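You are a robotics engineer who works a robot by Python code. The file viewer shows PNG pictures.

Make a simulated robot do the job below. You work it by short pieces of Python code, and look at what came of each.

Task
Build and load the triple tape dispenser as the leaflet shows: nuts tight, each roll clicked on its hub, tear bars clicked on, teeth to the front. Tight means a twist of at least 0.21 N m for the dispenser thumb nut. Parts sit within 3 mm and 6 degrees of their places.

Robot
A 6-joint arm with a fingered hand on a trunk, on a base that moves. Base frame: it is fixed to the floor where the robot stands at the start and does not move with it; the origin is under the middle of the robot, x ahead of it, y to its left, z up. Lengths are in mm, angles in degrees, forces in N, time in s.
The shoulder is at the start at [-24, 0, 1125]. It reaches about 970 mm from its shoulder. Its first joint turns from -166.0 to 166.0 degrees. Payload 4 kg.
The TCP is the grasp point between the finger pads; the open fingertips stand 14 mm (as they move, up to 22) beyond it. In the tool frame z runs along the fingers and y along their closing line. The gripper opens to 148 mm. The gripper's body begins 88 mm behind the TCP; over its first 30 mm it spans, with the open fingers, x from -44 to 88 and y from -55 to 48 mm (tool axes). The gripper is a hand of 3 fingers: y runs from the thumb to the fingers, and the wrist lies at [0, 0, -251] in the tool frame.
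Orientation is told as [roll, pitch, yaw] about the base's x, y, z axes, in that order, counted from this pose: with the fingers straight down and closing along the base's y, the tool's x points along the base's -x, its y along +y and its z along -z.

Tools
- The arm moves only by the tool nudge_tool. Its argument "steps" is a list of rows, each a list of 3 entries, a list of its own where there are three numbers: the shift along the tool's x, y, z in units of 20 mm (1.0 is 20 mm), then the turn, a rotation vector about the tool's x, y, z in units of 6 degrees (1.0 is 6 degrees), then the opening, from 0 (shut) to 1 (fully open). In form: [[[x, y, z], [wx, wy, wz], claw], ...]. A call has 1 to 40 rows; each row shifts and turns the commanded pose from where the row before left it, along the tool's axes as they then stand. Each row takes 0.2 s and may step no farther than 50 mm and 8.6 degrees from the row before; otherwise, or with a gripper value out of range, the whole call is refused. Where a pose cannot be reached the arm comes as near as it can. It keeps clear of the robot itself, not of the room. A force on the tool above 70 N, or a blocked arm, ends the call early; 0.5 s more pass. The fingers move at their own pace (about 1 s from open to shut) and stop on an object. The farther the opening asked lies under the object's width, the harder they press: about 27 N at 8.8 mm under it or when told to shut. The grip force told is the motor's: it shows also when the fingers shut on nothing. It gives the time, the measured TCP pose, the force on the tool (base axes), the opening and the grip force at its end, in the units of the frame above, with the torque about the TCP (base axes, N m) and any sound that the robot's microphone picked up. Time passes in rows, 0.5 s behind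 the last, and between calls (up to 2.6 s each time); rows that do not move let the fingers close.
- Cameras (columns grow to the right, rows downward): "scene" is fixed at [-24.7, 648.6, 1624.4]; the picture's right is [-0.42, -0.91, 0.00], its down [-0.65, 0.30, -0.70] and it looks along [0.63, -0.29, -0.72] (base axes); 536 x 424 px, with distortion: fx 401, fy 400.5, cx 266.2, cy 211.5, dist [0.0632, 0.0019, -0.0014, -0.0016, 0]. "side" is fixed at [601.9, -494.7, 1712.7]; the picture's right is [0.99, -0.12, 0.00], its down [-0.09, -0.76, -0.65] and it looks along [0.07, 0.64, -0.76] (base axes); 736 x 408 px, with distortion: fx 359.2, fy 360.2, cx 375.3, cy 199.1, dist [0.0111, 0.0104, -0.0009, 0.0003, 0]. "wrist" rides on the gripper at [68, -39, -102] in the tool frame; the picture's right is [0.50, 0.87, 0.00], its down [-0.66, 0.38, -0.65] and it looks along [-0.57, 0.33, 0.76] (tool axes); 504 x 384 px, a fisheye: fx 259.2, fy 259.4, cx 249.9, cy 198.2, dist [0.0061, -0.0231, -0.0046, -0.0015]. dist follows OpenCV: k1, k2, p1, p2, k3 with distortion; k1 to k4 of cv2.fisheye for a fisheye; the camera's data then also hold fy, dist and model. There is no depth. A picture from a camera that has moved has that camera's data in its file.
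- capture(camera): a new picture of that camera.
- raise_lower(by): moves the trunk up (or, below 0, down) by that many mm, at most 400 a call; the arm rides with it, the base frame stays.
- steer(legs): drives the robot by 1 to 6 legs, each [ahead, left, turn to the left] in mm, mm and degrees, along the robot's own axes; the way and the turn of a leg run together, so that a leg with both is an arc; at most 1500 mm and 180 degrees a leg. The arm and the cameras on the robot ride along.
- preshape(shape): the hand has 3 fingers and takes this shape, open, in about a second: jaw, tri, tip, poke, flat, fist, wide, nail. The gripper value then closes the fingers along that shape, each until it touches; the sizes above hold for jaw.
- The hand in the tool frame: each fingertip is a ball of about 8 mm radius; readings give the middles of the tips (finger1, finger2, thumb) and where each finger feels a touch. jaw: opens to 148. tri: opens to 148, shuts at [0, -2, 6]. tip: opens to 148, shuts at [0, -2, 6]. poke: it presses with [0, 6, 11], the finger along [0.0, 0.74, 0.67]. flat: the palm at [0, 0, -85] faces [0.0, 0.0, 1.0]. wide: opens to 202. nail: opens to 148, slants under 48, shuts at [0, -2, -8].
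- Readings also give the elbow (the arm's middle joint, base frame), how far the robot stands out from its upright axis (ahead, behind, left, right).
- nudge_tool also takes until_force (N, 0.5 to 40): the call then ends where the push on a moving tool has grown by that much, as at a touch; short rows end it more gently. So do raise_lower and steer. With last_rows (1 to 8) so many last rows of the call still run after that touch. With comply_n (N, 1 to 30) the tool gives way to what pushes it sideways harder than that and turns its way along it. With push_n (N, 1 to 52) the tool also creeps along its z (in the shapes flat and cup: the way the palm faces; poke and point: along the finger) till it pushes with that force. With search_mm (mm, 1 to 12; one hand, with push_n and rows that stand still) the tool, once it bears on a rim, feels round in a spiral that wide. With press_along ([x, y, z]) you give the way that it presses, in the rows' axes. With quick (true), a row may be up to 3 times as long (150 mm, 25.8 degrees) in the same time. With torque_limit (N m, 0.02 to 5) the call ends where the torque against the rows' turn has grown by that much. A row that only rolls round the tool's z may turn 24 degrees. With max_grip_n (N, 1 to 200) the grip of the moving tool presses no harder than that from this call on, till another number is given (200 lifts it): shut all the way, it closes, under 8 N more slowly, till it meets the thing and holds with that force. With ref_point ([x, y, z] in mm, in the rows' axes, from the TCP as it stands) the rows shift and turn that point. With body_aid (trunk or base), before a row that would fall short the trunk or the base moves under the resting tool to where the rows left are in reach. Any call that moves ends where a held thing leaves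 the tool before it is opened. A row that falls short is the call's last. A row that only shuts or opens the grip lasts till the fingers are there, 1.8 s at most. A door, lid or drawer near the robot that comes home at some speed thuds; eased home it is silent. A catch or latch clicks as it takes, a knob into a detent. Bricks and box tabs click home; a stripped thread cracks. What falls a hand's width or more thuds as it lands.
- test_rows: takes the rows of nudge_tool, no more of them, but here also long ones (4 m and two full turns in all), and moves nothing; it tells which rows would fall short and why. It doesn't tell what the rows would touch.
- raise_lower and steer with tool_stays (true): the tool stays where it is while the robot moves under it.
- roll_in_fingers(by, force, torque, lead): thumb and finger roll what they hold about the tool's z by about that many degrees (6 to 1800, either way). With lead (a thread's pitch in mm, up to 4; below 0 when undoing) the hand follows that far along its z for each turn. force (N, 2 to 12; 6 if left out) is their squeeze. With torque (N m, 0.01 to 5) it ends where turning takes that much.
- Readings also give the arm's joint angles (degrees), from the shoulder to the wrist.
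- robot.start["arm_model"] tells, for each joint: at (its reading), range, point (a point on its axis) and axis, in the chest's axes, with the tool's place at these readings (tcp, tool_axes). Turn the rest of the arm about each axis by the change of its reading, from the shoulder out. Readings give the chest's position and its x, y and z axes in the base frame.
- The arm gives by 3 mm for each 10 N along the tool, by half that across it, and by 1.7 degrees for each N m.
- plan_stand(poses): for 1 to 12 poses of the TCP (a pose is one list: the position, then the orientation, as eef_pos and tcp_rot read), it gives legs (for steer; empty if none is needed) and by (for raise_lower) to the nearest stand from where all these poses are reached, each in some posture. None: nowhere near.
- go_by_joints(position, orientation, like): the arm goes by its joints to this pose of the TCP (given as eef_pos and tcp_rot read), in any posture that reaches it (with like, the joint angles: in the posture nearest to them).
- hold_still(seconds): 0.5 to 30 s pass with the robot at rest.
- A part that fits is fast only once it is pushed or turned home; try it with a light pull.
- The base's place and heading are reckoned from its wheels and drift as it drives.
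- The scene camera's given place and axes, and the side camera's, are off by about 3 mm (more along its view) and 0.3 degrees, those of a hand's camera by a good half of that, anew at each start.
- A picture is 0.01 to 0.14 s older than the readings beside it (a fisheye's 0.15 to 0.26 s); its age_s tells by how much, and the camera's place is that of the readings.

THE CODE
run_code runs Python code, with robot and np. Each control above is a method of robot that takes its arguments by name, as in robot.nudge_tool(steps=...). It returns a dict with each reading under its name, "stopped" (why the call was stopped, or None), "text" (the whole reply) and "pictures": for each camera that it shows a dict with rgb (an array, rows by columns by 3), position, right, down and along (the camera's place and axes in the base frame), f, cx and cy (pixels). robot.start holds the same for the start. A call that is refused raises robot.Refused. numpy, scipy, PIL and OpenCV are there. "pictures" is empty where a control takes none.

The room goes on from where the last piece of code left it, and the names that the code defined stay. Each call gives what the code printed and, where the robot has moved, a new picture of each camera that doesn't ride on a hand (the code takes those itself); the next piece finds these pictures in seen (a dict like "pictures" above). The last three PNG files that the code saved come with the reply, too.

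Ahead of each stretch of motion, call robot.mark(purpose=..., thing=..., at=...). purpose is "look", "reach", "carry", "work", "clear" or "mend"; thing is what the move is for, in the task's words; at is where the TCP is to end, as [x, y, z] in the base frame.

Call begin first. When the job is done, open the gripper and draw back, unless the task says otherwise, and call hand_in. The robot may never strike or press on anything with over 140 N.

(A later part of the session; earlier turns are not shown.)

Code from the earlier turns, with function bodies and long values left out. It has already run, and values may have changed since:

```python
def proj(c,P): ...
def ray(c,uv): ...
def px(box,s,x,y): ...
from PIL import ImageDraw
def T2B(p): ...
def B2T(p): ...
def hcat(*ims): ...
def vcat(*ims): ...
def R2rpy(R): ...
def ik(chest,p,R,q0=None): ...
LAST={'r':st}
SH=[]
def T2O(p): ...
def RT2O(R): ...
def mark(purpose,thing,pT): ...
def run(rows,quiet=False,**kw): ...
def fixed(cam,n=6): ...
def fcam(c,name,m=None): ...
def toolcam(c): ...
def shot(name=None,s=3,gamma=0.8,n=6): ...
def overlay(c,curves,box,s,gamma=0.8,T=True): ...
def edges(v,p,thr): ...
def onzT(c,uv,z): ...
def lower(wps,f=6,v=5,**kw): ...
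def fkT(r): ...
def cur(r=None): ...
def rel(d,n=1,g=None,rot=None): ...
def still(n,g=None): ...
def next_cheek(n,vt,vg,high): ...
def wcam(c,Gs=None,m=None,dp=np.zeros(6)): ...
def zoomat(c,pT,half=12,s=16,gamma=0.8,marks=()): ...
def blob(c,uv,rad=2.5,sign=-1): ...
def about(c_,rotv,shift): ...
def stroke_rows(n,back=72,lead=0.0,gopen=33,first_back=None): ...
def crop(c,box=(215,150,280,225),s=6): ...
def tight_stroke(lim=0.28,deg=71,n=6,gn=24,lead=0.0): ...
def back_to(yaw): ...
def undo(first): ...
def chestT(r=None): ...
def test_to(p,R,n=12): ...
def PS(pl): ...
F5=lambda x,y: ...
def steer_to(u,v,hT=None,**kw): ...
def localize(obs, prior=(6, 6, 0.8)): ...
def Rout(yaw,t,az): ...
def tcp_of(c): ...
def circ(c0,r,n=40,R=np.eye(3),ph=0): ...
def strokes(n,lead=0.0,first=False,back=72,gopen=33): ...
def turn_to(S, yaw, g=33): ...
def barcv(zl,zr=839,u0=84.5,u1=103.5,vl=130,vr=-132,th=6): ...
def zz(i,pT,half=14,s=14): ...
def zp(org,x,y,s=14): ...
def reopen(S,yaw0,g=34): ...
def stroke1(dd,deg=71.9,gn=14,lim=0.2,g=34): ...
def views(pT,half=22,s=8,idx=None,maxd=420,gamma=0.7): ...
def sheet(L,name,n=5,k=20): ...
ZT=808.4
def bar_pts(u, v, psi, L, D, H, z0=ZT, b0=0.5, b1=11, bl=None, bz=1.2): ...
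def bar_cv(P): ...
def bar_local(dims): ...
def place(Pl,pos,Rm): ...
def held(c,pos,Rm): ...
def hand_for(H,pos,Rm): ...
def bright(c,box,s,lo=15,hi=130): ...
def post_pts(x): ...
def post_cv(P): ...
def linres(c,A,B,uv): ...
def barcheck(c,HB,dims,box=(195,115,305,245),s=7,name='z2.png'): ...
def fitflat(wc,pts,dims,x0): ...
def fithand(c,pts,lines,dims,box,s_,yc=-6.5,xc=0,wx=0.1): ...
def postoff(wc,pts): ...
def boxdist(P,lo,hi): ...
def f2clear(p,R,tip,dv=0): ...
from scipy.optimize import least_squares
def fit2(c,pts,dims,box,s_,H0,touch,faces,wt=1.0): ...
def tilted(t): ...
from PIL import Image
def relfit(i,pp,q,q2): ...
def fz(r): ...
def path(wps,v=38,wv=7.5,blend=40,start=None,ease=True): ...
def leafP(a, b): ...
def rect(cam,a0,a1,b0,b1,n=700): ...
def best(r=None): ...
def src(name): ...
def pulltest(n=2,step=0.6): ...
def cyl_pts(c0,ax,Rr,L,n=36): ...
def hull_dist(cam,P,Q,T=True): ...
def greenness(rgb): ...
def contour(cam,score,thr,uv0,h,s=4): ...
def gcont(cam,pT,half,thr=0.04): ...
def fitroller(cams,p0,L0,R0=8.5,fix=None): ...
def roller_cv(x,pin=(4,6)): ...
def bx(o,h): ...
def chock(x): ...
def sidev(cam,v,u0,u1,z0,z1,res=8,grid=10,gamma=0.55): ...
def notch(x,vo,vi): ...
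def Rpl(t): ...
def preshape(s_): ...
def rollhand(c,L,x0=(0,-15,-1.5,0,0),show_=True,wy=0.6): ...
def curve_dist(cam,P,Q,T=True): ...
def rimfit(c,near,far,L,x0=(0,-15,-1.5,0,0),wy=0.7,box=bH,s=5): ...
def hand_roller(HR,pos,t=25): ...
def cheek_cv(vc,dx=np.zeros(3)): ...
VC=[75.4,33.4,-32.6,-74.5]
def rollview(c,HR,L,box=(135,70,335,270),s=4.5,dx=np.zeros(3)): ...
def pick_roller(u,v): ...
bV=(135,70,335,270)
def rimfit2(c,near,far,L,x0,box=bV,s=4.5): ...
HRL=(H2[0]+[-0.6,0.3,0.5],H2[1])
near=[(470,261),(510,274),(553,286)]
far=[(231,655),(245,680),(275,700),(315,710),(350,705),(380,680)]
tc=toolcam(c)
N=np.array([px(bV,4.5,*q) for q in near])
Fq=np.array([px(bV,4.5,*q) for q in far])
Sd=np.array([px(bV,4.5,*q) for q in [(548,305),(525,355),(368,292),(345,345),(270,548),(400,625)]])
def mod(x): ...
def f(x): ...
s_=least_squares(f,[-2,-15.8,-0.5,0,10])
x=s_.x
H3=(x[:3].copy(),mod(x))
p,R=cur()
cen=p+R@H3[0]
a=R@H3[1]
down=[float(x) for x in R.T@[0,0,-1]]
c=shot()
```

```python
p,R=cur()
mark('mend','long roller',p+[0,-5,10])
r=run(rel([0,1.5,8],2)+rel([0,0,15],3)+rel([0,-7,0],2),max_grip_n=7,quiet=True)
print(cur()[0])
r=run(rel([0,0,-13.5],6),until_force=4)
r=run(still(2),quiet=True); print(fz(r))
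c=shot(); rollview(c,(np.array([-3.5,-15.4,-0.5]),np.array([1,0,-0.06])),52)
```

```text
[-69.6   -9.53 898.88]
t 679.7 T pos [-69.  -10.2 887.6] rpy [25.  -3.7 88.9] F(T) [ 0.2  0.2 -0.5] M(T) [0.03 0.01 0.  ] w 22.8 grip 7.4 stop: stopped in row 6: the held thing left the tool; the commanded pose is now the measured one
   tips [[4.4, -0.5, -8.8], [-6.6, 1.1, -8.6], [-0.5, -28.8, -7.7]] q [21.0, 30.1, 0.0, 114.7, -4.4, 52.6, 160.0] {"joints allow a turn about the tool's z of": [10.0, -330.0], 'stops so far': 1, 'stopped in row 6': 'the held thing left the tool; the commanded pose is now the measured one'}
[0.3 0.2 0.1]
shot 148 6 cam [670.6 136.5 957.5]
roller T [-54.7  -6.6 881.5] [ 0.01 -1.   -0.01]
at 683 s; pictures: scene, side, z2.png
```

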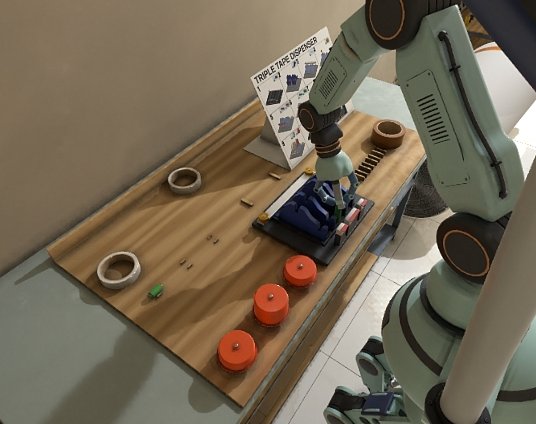

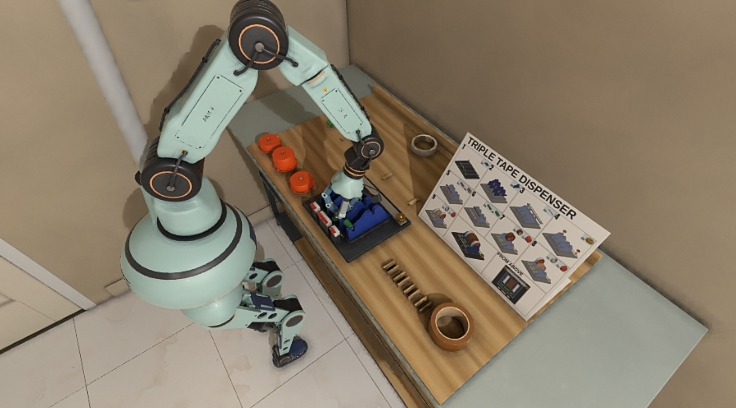

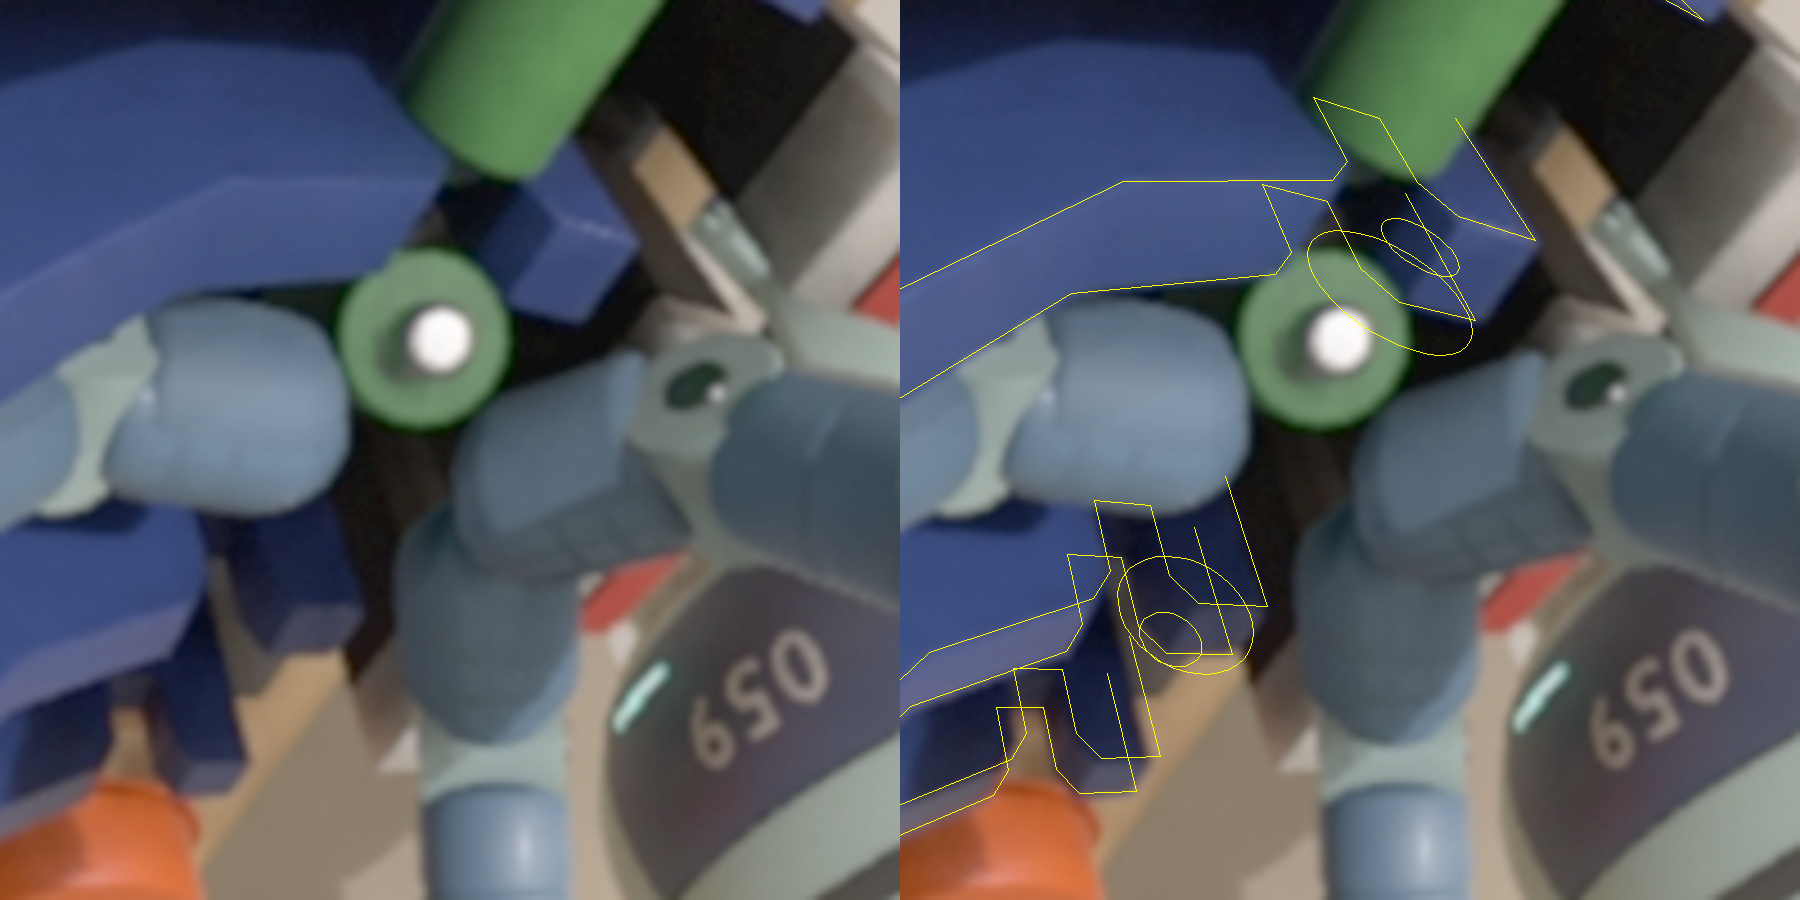

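```python
wc=wcam(c); camT=B2T(wc['position']); print(camT)
uv=px(bV,4.5,424,340); d=ray(wc,uv); 
e1=ray(wc,px(bV,4.5,336,340)); e2=ray(wc,px(bV,4.5,513,340)); ang=np.arccos(e1@e2)/2; dist=9.05/np.tan(ang); print(dist)
top_=B2T(wc['position']+d*dist); print('upper end face',top_)
dp=ray(wc,px(bV,4.5,441,340)); pin=B2T(wc['position']+dp*(dist-5.5)); ax=(pin-top_)/np.linalg.norm(pin-top_); print('axis',ax,'lower end',top_-52*ax)
sc=fcam(fixed('scene'),'scene'); sd=fcam(fixed('side'),'side')
cv=cyl_pts(top_-26*ax,ax,9,52)
hcat(zoomat(sc,[-60,0,860],32,13,gamma=0.6),zoomat(sd,[-60,0,860],32,13,gamma=0.6)).save('z2.png')
a=np.asarray(c['rgb']).astype(float)
Image.fromarray((255*np.clip(a/140,0,1)**0.5).astype('uint8')).crop((150,80,320,250)).resize((1020,1020),Image.BICUBIC).save('z3.png')
```

```text
[  8.11 -84.72 959.23]
119.92467069501069
upper end face [-53.72 -22.36 877.56]
axis [ 0.25 -0.63  0.73] lower end [-66.81  10.41 839.37]
at 689 s; pictures: z2.png, z3.png
```

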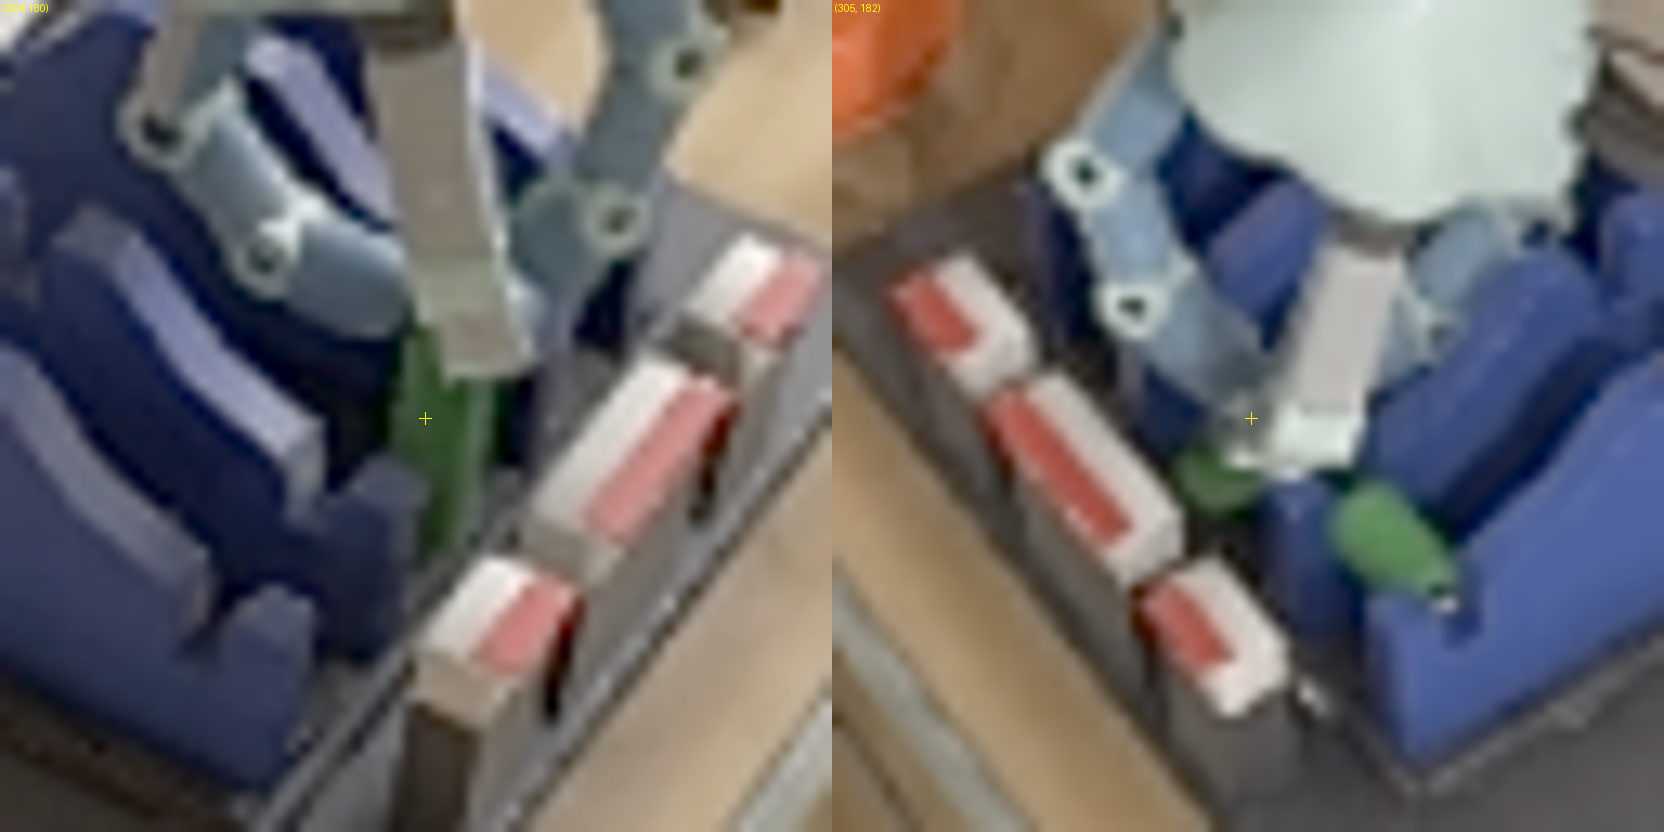

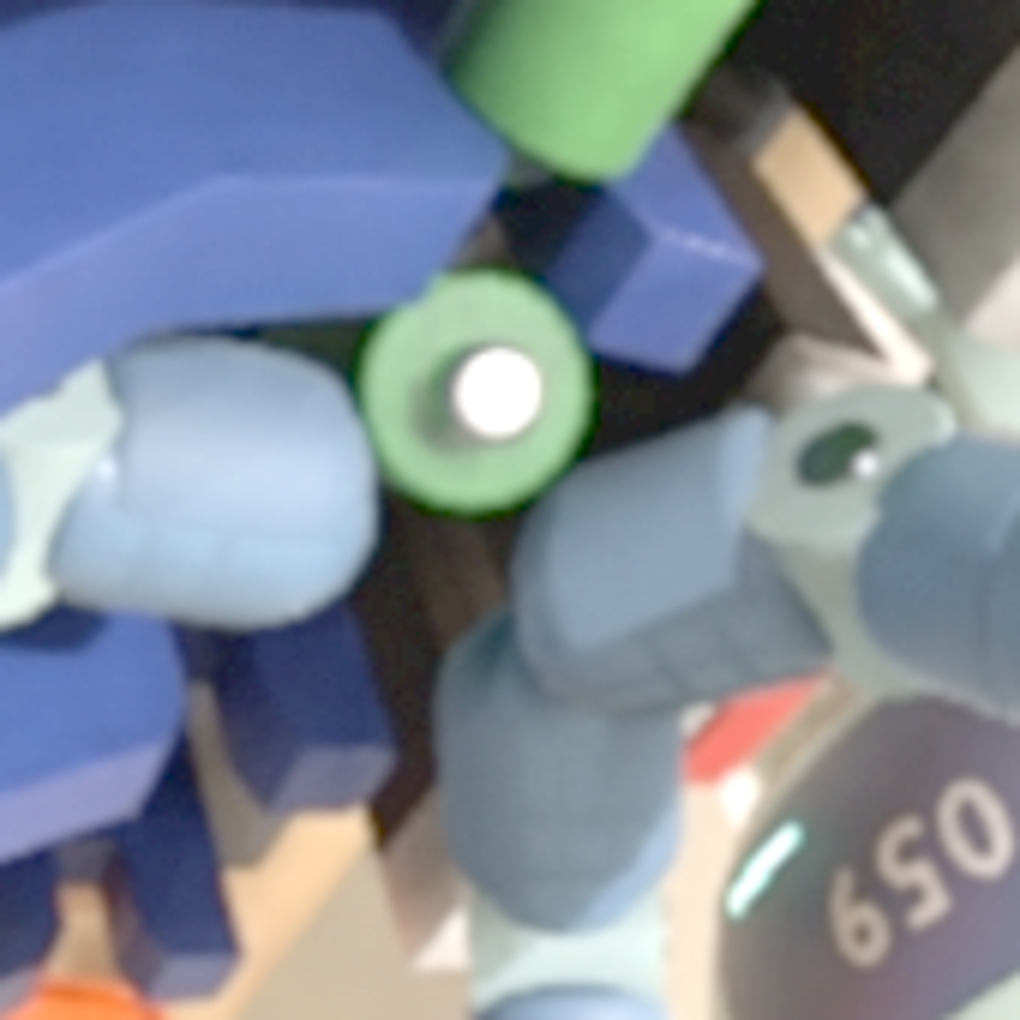

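```python
cA=shot()
p,R=cur()
mark('mend','long roller',p+[0,0,30])
r=run(rel([0,0,14],2)+rel([0,8,16],2,g=48)+still(3,48))
c=shot()
sc=fcam(fixed('scene'),'scene'); sd=fcam(fixed('side'),'side')
hcat(zoomat(sc,[-60,0,860],32,13,gamma=0.6),zoomat(sd,[-60,0,860],32,13,gamma=0.6)).save('z2.png')
hcat(zoomat(wcam(cA),[-57,-15,868],50,8,gamma=0.5),zoomat(wcam(c),[-57,-15,868],50,8,gamma=0.5)).save('z3.png')
```

```text
shot 149 6 cam [670.6 136.5 957.5]
t 694.2 T pos [-69.6  -1.5 918. ] rpy [25.  -3.7 88.9] F(T) [-0.7 -0.1 -0.1] M(T) [ 0.01  0.02 -0.01] w 48.4 grip 0.1 stop: None
   tips [[26.7, 15.9, -7.9], [-27.9, 15.3, -8.4], [0.2, -31.8, -8.7]] q [20.2, 25.9, 0.0, 115.4, -4.0, 56.2, 160.3] {'mean force': [0.2, 0.18, 0.13], "joints allow a turn about the tool's z of": [10.0, -330.0], 'stops so far': 1}
shot 150 6 cam [665.4 143.7 989. ]
at 694 s; pictures: scene, side, z2.png, z3.png
```

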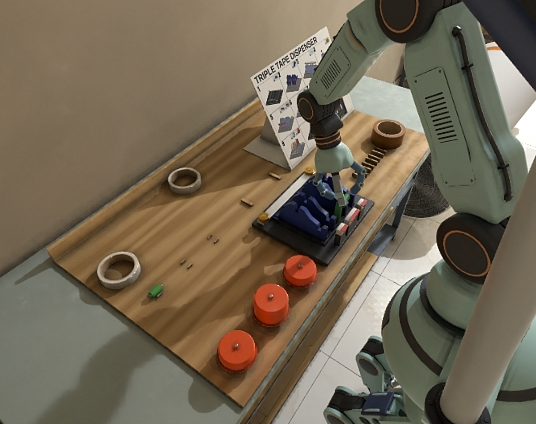

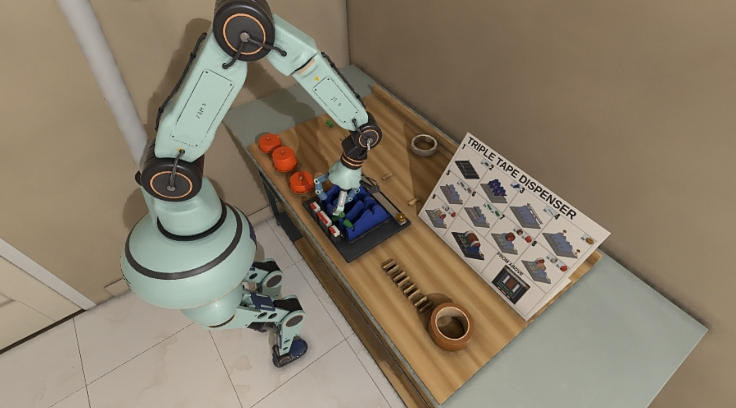

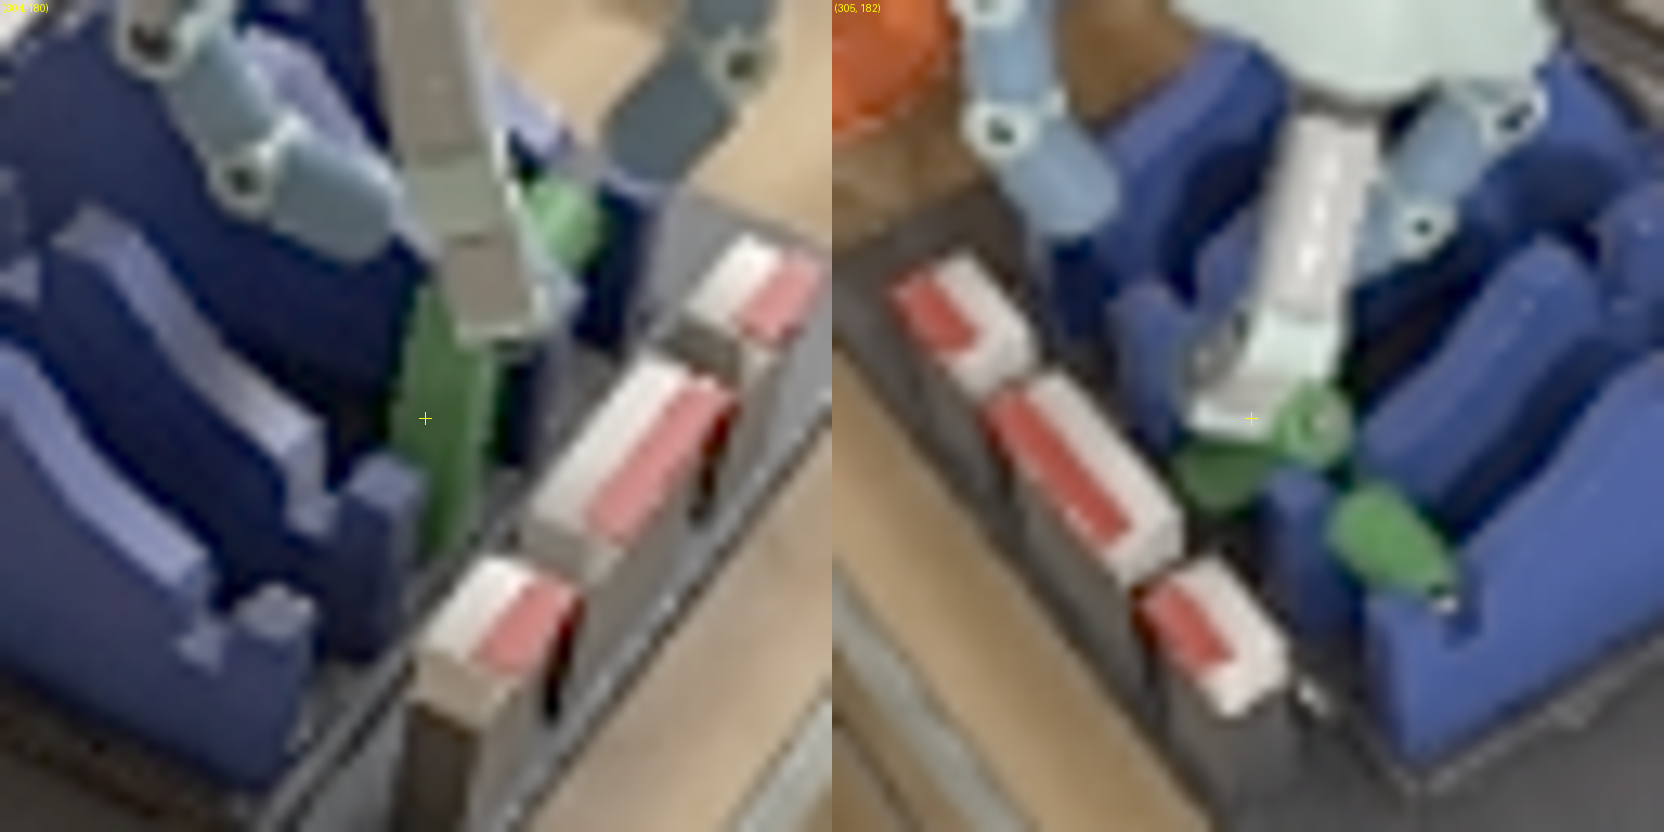

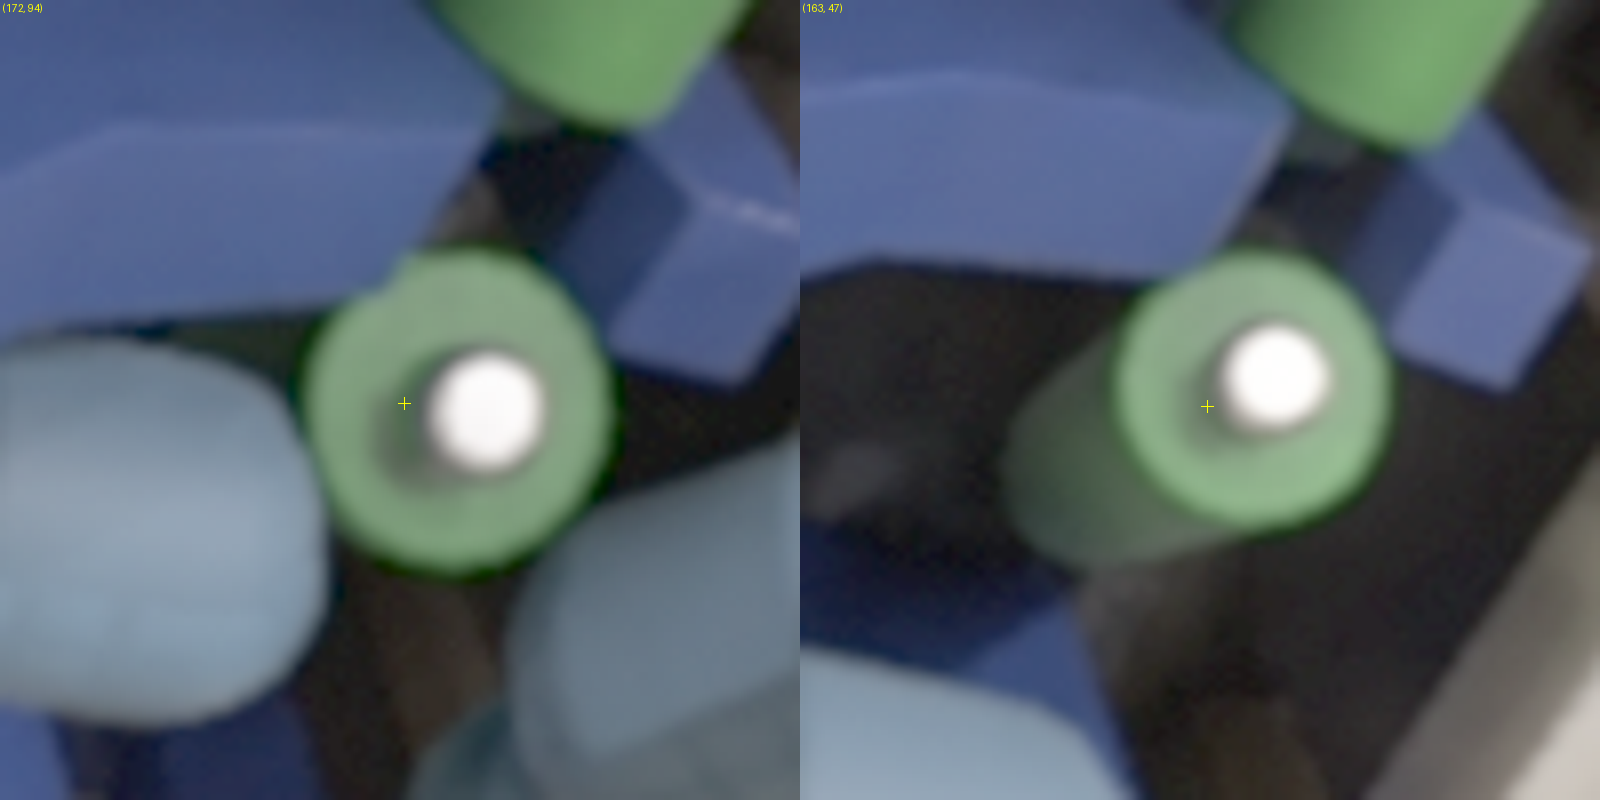

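```python
wA,wB=wcam(cA),wcam(c)
bA=bx((172,94),50); bB=bx((163,47),50)
topA=[(303,400),(320,490),(390,560),(460,574),(550,540),(612,430),(590,325),(530,265),(460,248)]
topB=[(315,390),(335,470),(400,522),(470,528),(550,485),(591,385),(565,305),(510,260),(450,250),(350,295)]
botB=[(205,450),(205,490),(235,545),(295,568),(225,405)]
sidB=[(270,370),(370,550)]
bS=bx((304,180),32); bD=bx((305,182),32)
sidS=[(400,345),(390,415),(493,400),(478,520)]
topD=[(1350-832,420),(1310-832,383),(1320-832,465)]
botD=[(1177-832,475),(1205-832,507)]
Q=lambda b,s_,L:np.array([px(b,s_,*q) for q in L])
def axm(x): a=np.array([x[3],x[4],1.]);return a/np.linalg.norm(a)
def f(x):
    a=axm(x);r0,r1=cyl_pts(x[:3]-26*a,a,9.05,52,72);P=np.vstack([r0,r1])
    return np.r_[curve_dist(wA,r1,Q(bA,8,topA)),curve_dist(wB,r1,Q(bB,8,topB)),hull_dist(wB,P,Q(bB,8,botB+sidB)),
      proj(wA,T2B(x[:3]+5.3*a))-px(bA,8,488,410),proj(wB,T2B(x[:3]+5.3*a))-px(bB,8,477,375),
      hull_dist(sc,P,Q(bS,13,sidS))*0.7,hull_dist(sd,P,Q(bD,13,topD+botD))*0.7]
s_=least_squares(f,[-56,-20,874,0.2,-0.6]);x=s_.x;a=axm(x);print(x.round(2),a.round(2),s_.fun.round(1))
TOP=x[:3].copy();AX=a.copy();print('bottom end',(TOP-52*a).round(1),'bottom pin',(TOP-57.5*a).round(1),'tilt',np.degrees(np.arccos(a[2])))
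cv=cyl_pts(TOP-26*a,a,9.05,52)+cyl_pts(TOP-26*a,a,4,63)
vcat(hcat(zoomat(sc,[-60,0,860],32,12,0.6,cv),zoomat(sd,[-60,0,860],32,12,0.6,cv)),hcat(zoomat(wA,[-57,-15,868],48,8,0.5,cv),zoomat(wB,[-57,-15,868],48,8,0.5,cv))).save('z2.png')
```

```text
[-53.72 -22.6  878.15   0.32  -0.78] [ 0.25 -0.6   0.76] [ 0.8  0.5  0.4  0.1  0.   0.2  0.5  1.2  1.4  0.1  1.3  1.6  1.3  0.7  0.7  0.7  0.5 -0.  -0.2  0.1  0.2  0.3 -0.   0.3 -0.4 -0.3  0.3  1.4 -0.4 -0.5  0.3
  0.2  0.2  0.5 -0.4 -0.1  0.   0.4  0.3]
bottom end [-66.6   8.4 838.4] bottom pin [-67.9  11.7 834.2] tilt 40.22147798952029
at 694 s; pictures: z2.png
```

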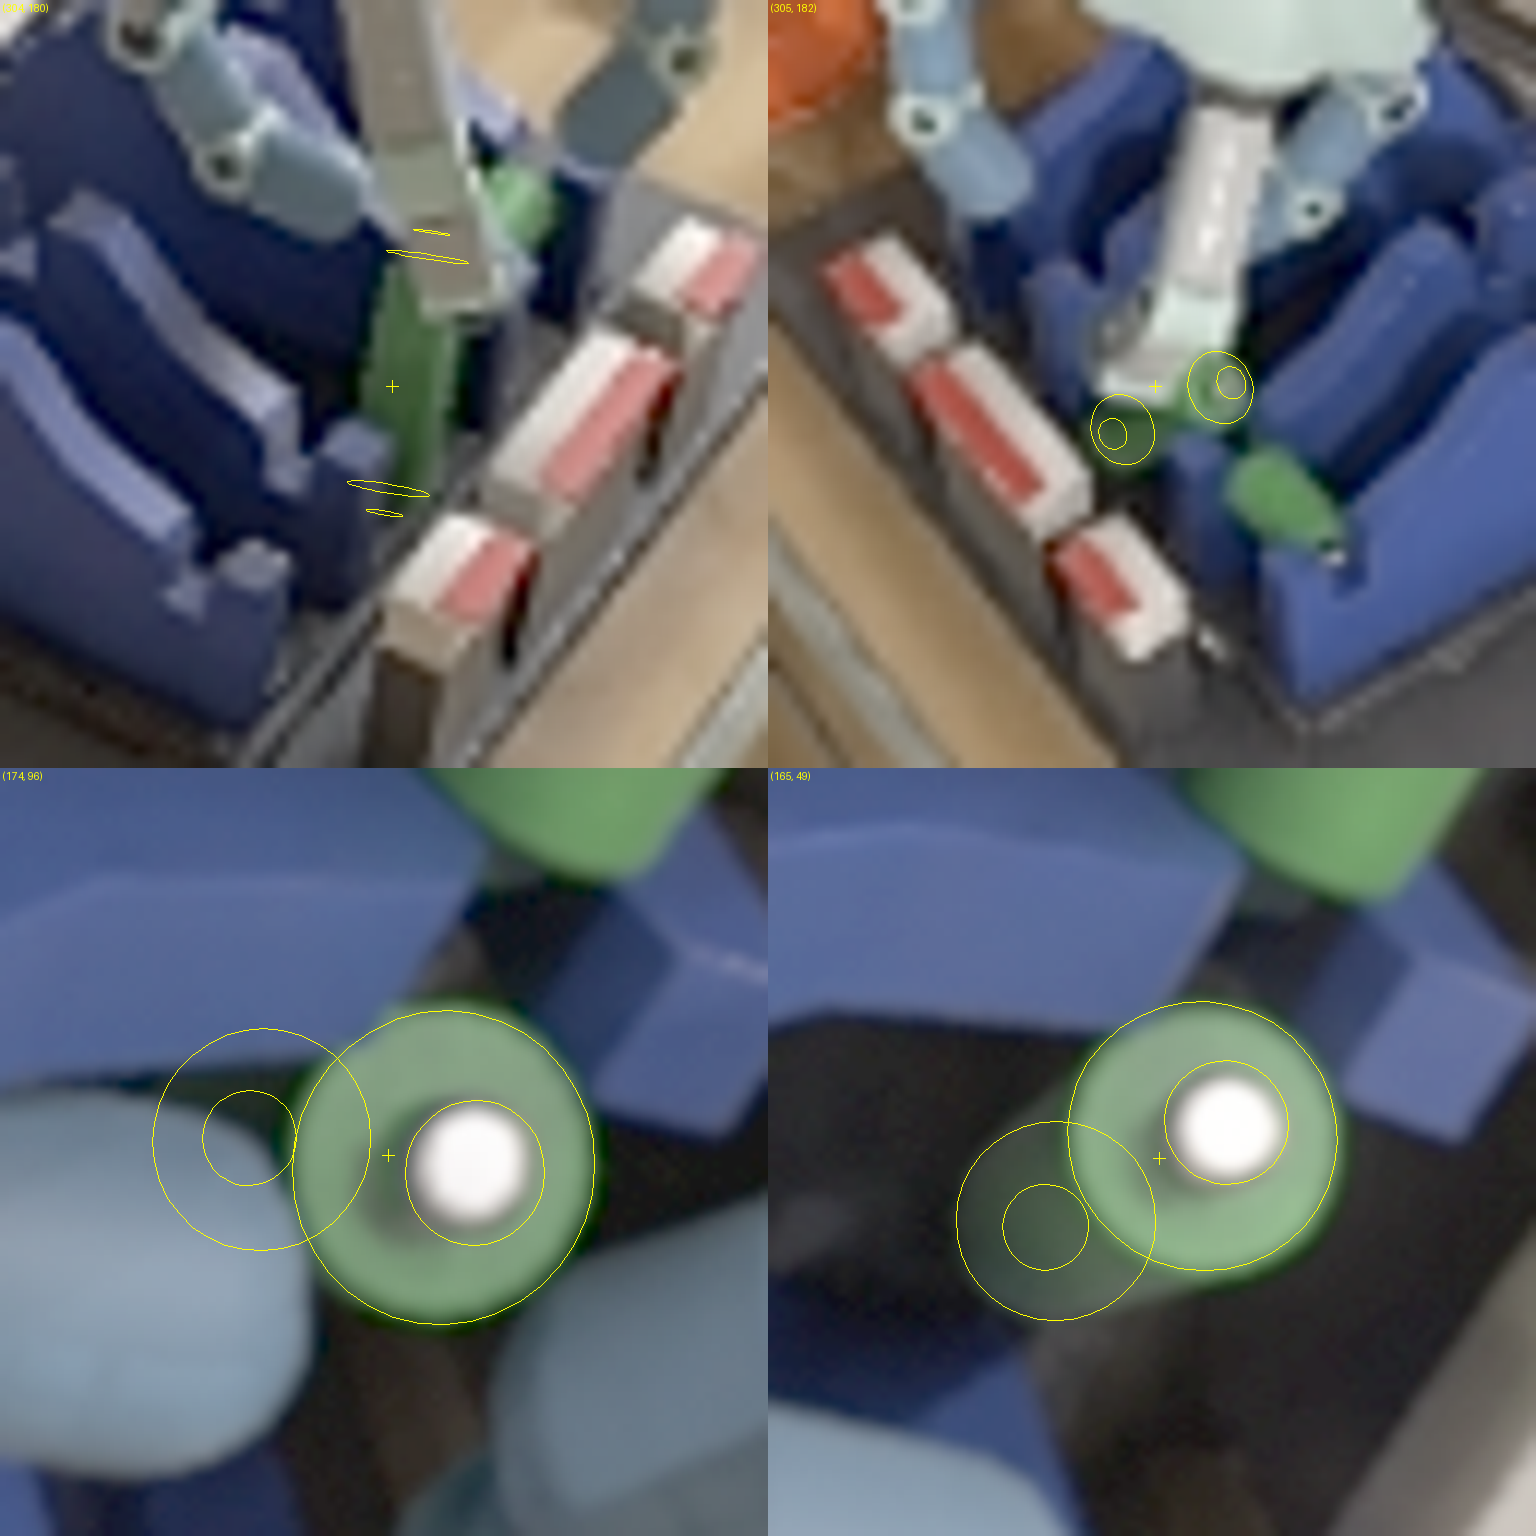

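```python
ims=[overlay(toolcam(SH[i]),[],(40,60,480,384),2,0.6,T=False) for i in (120,121,132,136,131,84)]
for im,i in zip(ims,(120,121,132,136,131,84)): ImageDraw.Draw(im).text((4,4),str(i)+' '+SH[i]['r']['shape'],fill=(255,255,0)); print(i,SH[i]['r']['shape'],SH[i]['r']['fingertips'])
vcat(hcat(*ims[:2]),hcat(*ims[2:4])).save('z2.png'); hcat(*ims[4:]).save('z3.png')
```

```text
120 jaw [[27.9, 15.9, 5.1], [-28.6, 16.0, 5.3], [0.2, -31.6, 6.3]]
121 jaw [[5.9, 3.9, 4.1], [-6.6, 4.2, 5.1], [0.1, -24.1, 4.7]]
132 nail [[27.1, 15.4, -8.8], [-27.2, 15.1, -7.8], [-0.4, -32.4, -7.9]]
136 nail [[6.0, 0.4, -7.5], [-6.5, 1.6, -7.5], [-0.2, -28.3, -7.6]]
131 nail [[70.3, 40.4, 6.2], [-70.3, 39.5, 6.0], [-0.3, -80.5, 6.9]]
84 nail [[13.8, 8.0, -9.0], [-14.0, 8.4, -9.3], [-0.5, -18.6, -8.8]]
at 694 s; pictures: z2.png, z3.png
```

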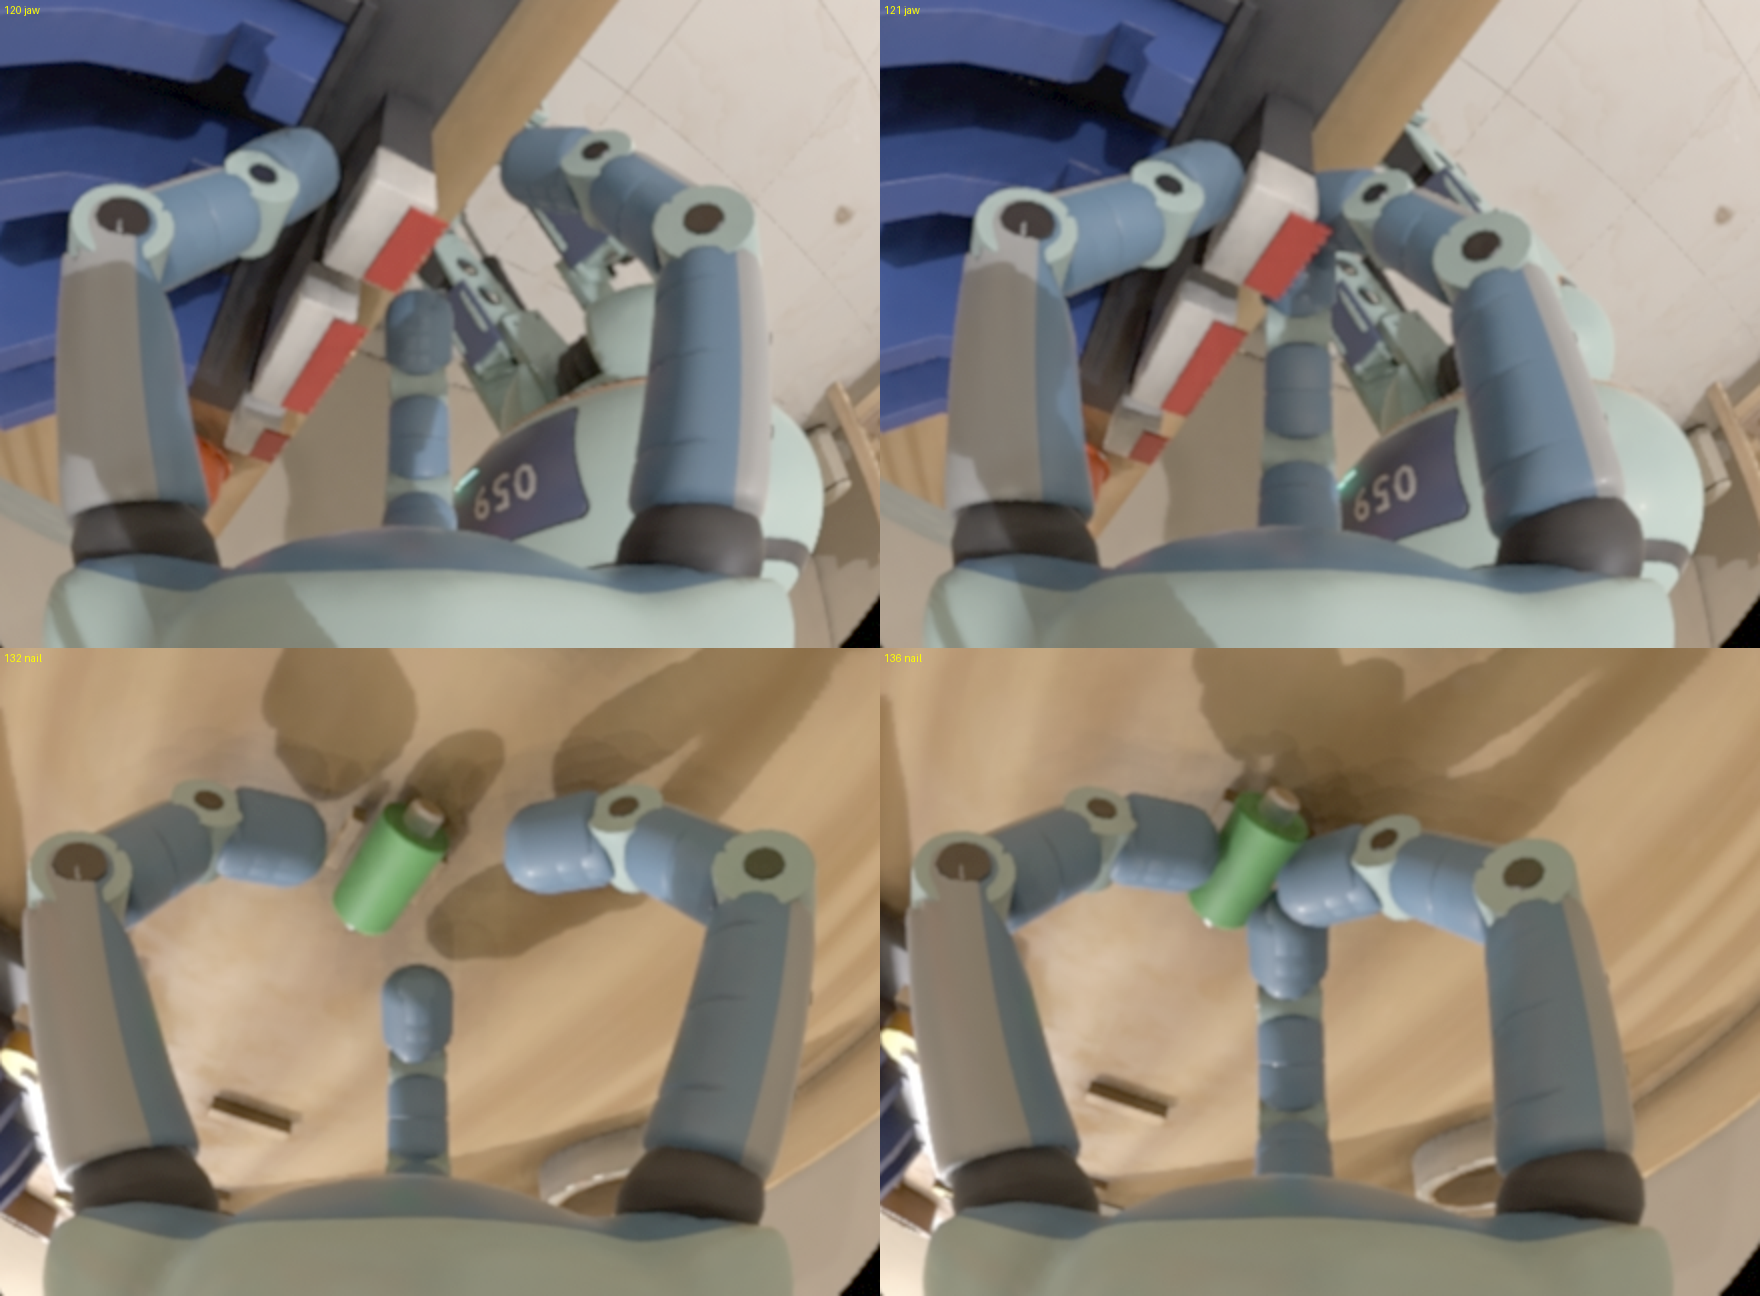

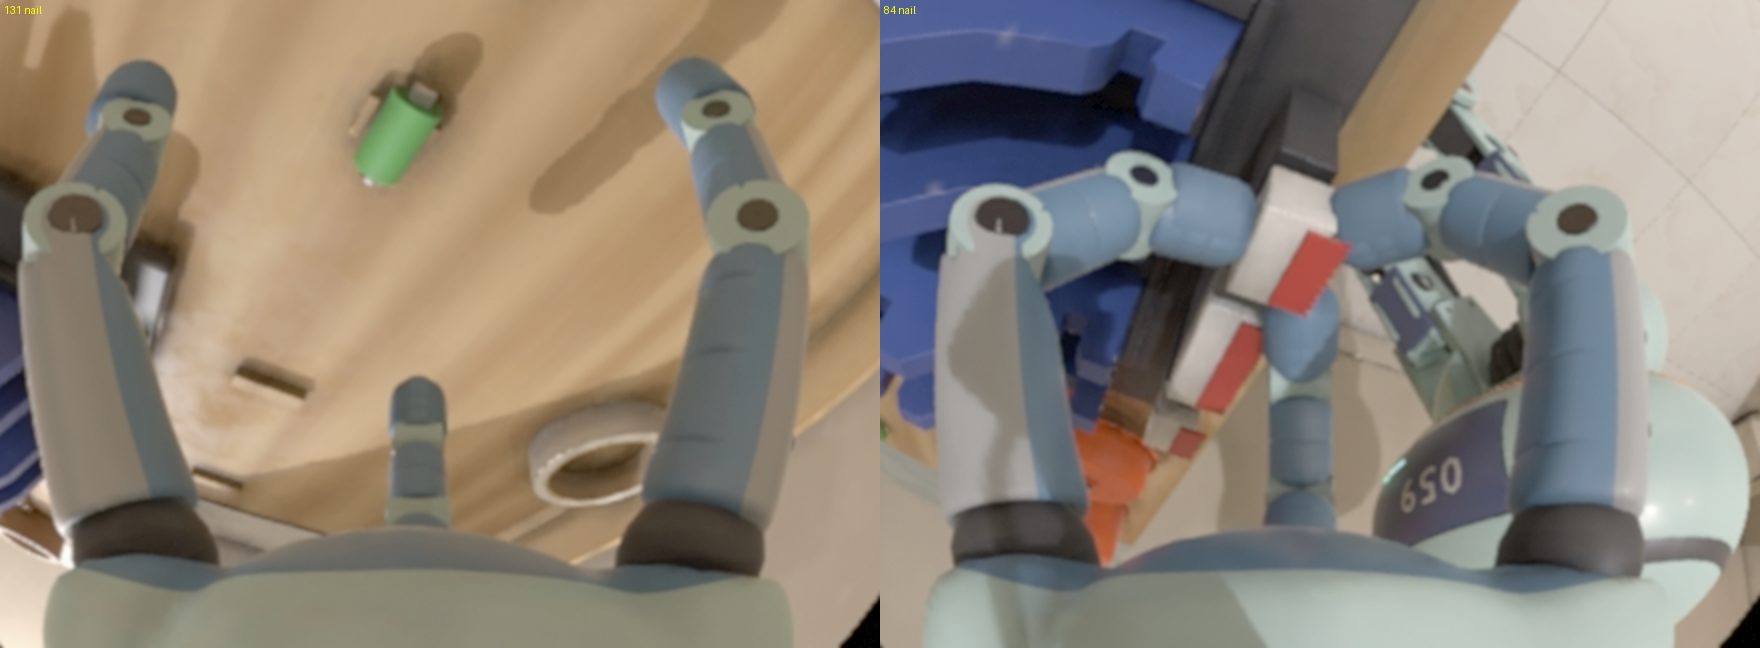

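```python
bF=(40,60,480,384)
K={120:((264,174),(124,216),(596,150),(704,217)),121:((1169-880,184),(1025-880,218),(1376-880,192),(1482-880,244)),
   132:((209,800-648),(79,862-648),(624,806-648),(764,864-648)),136:((1103-880,808-648),(964-880,863-648),(1384-880,839-648),(1524-880,873-648)),
   131:((137,117),(76,215),(716,109),(758,215)),84:((1145-880,176),(1003-880,216),(1436-880,179),(1577-880,217))}
ER={'t':np.array([0,-1.,0]),'1':np.array([0.866,0.5,0]),'2':np.array([-0.866,0.5,0])}
def onplane(tc,uv,n,off):
    d=ray(tc,uv);o=np.array(tc['position']);t=(off-o@n)/(d@n);return o+t*d
for i,k in K.items():
    tc=toolcam(SH[i]);ft=np.array(SH[i]['r']['fingertips'])
    for nm,n,qs,tip in (('t',np.array([1.,0,0]),k[:2],ft[2]),('1',np.array([0.5,-0.866,0]),k[2:],ft[0])):
        out=[]
        for q,off in zip(qs,(9.5,10.5)):
            Pq=onplane(tc,px(bF,2,*q),n,off);out.append(np.array([Pq@ER[nm],Pq[2]]))
        tp=np.array([tip@ER[nm],tip[2]])
        print(i,SH[i]['r']['shape'],nm,'tip',tp.round(1),'dip',out[0].round(1),'pip',out[1].round(1),'L3 %.1f L2 %.1f'%(np.linalg.norm(tp-out[0]),np.linalg.norm(out[0]-out[1])))
```

```text
120 jaw t tip [31.6  6.3] dip [ 41.1 -14.4] pip [ 59.  -42.4] L3 22.8 L2 33.3
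120 jaw 1 tip [32.1  5.1] dip [ 47.6 -10. ] pip [ 57.5 -42.1] L3 21.6 L2 33.6
121 jaw t tip [24.1  4.7] dip [ 35.6 -14.1] pip [ 55.9 -40.9] L3 22.0 L2 33.6
121 jaw 1 tip [7.1 4.1] dip [24.5 -8.9] pip [ 40.5 -38.4] L3 21.8 L2 33.6
132 nail t tip [32.4 -7.9] dip [ 53.2 -15.1] pip [ 65.6 -46.1] L3 22.0 L2 33.4
132 nail 1 tip [31.2 -8.8] dip [ 51.6 -16.8] pip [ 66.  -47.3] L3 22.0 L2 33.7
136 nail t tip [28.3 -7.6] dip [ 49.8 -15.7] pip [ 64.8 -45.8] L3 23.0 L2 33.6
136 nail 1 tip [ 5.4 -7.5] dip [26.3 -9.9] pip [ 48.2 -38.2] L3 21.0 L2 35.8
131 nail t tip [80.5  6.9] dip [ 70.6 -13.8] pip [ 65.9 -46.5] L3 22.9 L2 33.1
131 nail 1 tip [81.1  6.2] dip [ 74.5 -13.9] pip [ 65.3 -46.6] L3 21.1 L2 34.0
84 nail t tip [18.6 -8.8] dip [ 40.7 -15. ] pip [ 59.2 -42.5] L3 22.9 L2 33.2
84 nail 1 tip [16. -9.] dip [ 37.4 -13.9] pip [ 56.5 -41.5] L3 22.0 L2 33.6
at 694 s; pictures: none, as the robot has not moved
```

```python
PROF=np.array([(-72.6,819),(-72.6,874.3),(-46.8,874.3),(-24,883.5),(-4,903),(35,903.5),(50,885),(62,858),(70,835),(70,819)])
def sd_poly(q,V):
    d=np.full(len(q),1e9);ins=np.zeros(len(q),bool)
    for a,b in zip(V,np.roll(V,-1,0)):
        e=b-a;t=np.clip((q-a)@e/(e@e),0,1);d=np.minimum(d,np.linalg.norm(q-a-t[:,None]*e,axis=1))
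        ins^=((a[1]>q[:,1])!=(b[1]>q[:,1]))&(q[:,0]<a[0]+(q[:,1]-a[1])*e[0]/(e[1]+1e-12))
    return np.where(ins,-d,d)
def comb(a,b): return np.minimum(np.maximum(a,b),0)+np.hypot(np.maximum(a,0),np.maximum(b,0))
def sd_box(Pq,lo,hi):
    q=np.maximum(np.array(lo)-Pq,Pq-np.array(hi));return np.linalg.norm(np.maximum(q,0),axis=1)+np.minimum(q.max(1),0)
def sd_cyl(Pq,c0,ax,Rr,L):
    d=Pq-c0;t=d@ax;return comb(np.linalg.norm(d-t[:,None]*ax,axis=1)-Rr,np.abs(t)-L/2)
EXTRA={'rollerR':lambda Pq:sd_cyl(Pq,np.array([-54.4,-53.5,862]),np.array([0,1.,0]),9,28)}
def env(Pq,names=False):
    s2=sd_poly(Pq[:,[0,2]],PROF);D={}
    for v in VC: D['cheek%d'%v]=comb(s2,np.abs(Pq[:,1]-v)-6)
    for v,h in ((54.4,13.5),(0.4,25.5),(-53.6,13.5)):
        D['bar%d'%v]=np.minimum(sd_box(Pq,[-107.8,v-h,819],[-92.6,v+h,877.5]),sd_box(Pq,[-112,v-h,877],[-101.8,v+h,879.2]))
    D['base']=np.minimum(sd_box(Pq,[-112,-133,800],[112,133,819]),sd_box(Pq,[-76,-88,800],[112,88,831]))
    D['clamp']=sd_box(Pq,[76,-130,800],[112,130,853]);D['table']=Pq[:,2]-ZT
    for k,f_ in EXTRA.items(): D[k]=f_(Pq)
    return D if names else np.min(list(D.values()),0)
def finger(r,shape,w):
    if shape=='nail' and r<34: z=-8.3;phi=np.interp(r,[5,16,32],[84,76,70])
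    else:
        z=5.5;phi=np.interp(r,[8,24,32,81,110],[42,31,25,-26,-50]) if w=='t' else np.interp(r,[7,32,81,110],[53,46,-18,-45])
    tip=np.array([r,z]);dip=tip+22*np.array([np.sin(np.radians(phi)),-np.cos(np.radians(phi))]);m=np.array([35.,-95])
    d=np.linalg.norm(dip-m);e=(dip-m)/d;d=min(d,90.7);a=(57.3**2-33.5**2+d*d)/(2*d);h=np.sqrt(max(57.3**2-a*a,0));pip=m+a*e+h*np.array([e[1],-e[0]])
    pts=np.r_[np.linspace(tip,dip,5),np.linspace(dip,pip,6)[1:],np.linspace(pip,m,8)[1:]];rad=np.r_[8,8.3,8.8,9.2,9.7,[9.5]*4,10.7,[10.5]*7]
    return np.outer(pts[:,0],ER[w])+np.outer(pts[:,1],[0,0,1]),rad
def handm(rt,rf,shape,rf2=None):
    F_=[finger(rt,shape,'t'),finger(rf,shape,'1'),finger(rf if rf2 is None else rf2,shape,'2')]
    Pq=np.vstack([f_[0] for f_ in F_]);rad=np.concatenate([f_[1] for f_ in F_]);lab=sum([[w+str(i) for i in range(17)] for w in ('t','a','b')],[])
    ring=np.array([[32*np.cos(a),32*np.sin(a),-104] for a in np.radians(np.arange(0,360,30))]+[[0,0,-102]])
    ex=np.array([[68,-39,-108],[60,-35,-125],[0,0,-150],[0,0,-190],[0,0,-251]]);
    return np.vstack([Pq,ring,ex]),np.r_[rad,[18]*13,20,20,42,42,62],lab+['palm']*13+['cam','cam','neck','neck','wrist']
def clear(p,R,hm,verbose=False):
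    Pq=p+hm[0]@R.T
    if not verbose: return (env(Pq)-hm[1]).min()
    D=env(Pq,True);k=min(D,key=lambda k:(D[k]-hm[1]).min());i=np.argmin(D[k]-hm[1]);return round((D[k]-hm[1])[i],1),k,hm[2][i]
CH=lambda:(np.array(LAST['r']['chest position']),np.array(LAST['r']['chest axes']).T)
def qof(p,R,q0=None):
    q0=[LAST['r']['joint angles'][i] for i in (0,1,3,4,5,6)] if q0 is None else q0
    return ik(CH(),T2O(p),RT2O(R),q0)
TOP=np.array([-54.3,-21.8,877.3])
res=[]
for shape,cy,cz in (('jaw',-11.5,5.5),('nail',-14.5,-8)):
    hc=handm(27.5 if shape=='jaw' else 30,7,shape);ho=handm(32,32,shape);hmid=handm(30,18,shape)
    e1=np.cross([0,0,1.],AX);e1/=np.linalg.norm(e1);e1=-e1 if e1[0]>0 else e1;e2=np.cross(AX,e1)
    for s in (8,12,16,20,26):
      for psi in range(-180,180,10):
        y=np.cos(np.radians(psi))*e1+np.sin(np.radians(psi))*e2
        for al in range(-80,81,10):
          for sg in (1,-1):
            x0_=AX*sg;z0_=np.cross(x0_,y);x=np.cos(np.radians(al))*x0_+np.sin(np.radians(al))*z0_;z=np.cross(x,y)
            if z[2]>-0.55: continue
            Rr=np.c_[x,y,z];pp=TOP-s*AX-Rr@[0,cy,cz]
            cl=min(clear(pp,Rr,hc),clear(pp,Rr,hmid),clear(pp,Rr,ho))
            if cl>-1: res.append((round(cl,1),shape,s,psi,al,sg,pp,Rr))
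print(len(res))
res.sort(key=lambda t:(abs(t[4]),-t[0]))
for t in res[:400]:
    if t[0]<0.5: continue
    q,e=qof(t[6],t[7]); 
    print(t[:6],R2rpy(t[7]).round(),'up',(-t[7][:,2]).round(2),q.round())
```

```text
2
at 694 s; pictures: none, as the robot has not moved
```

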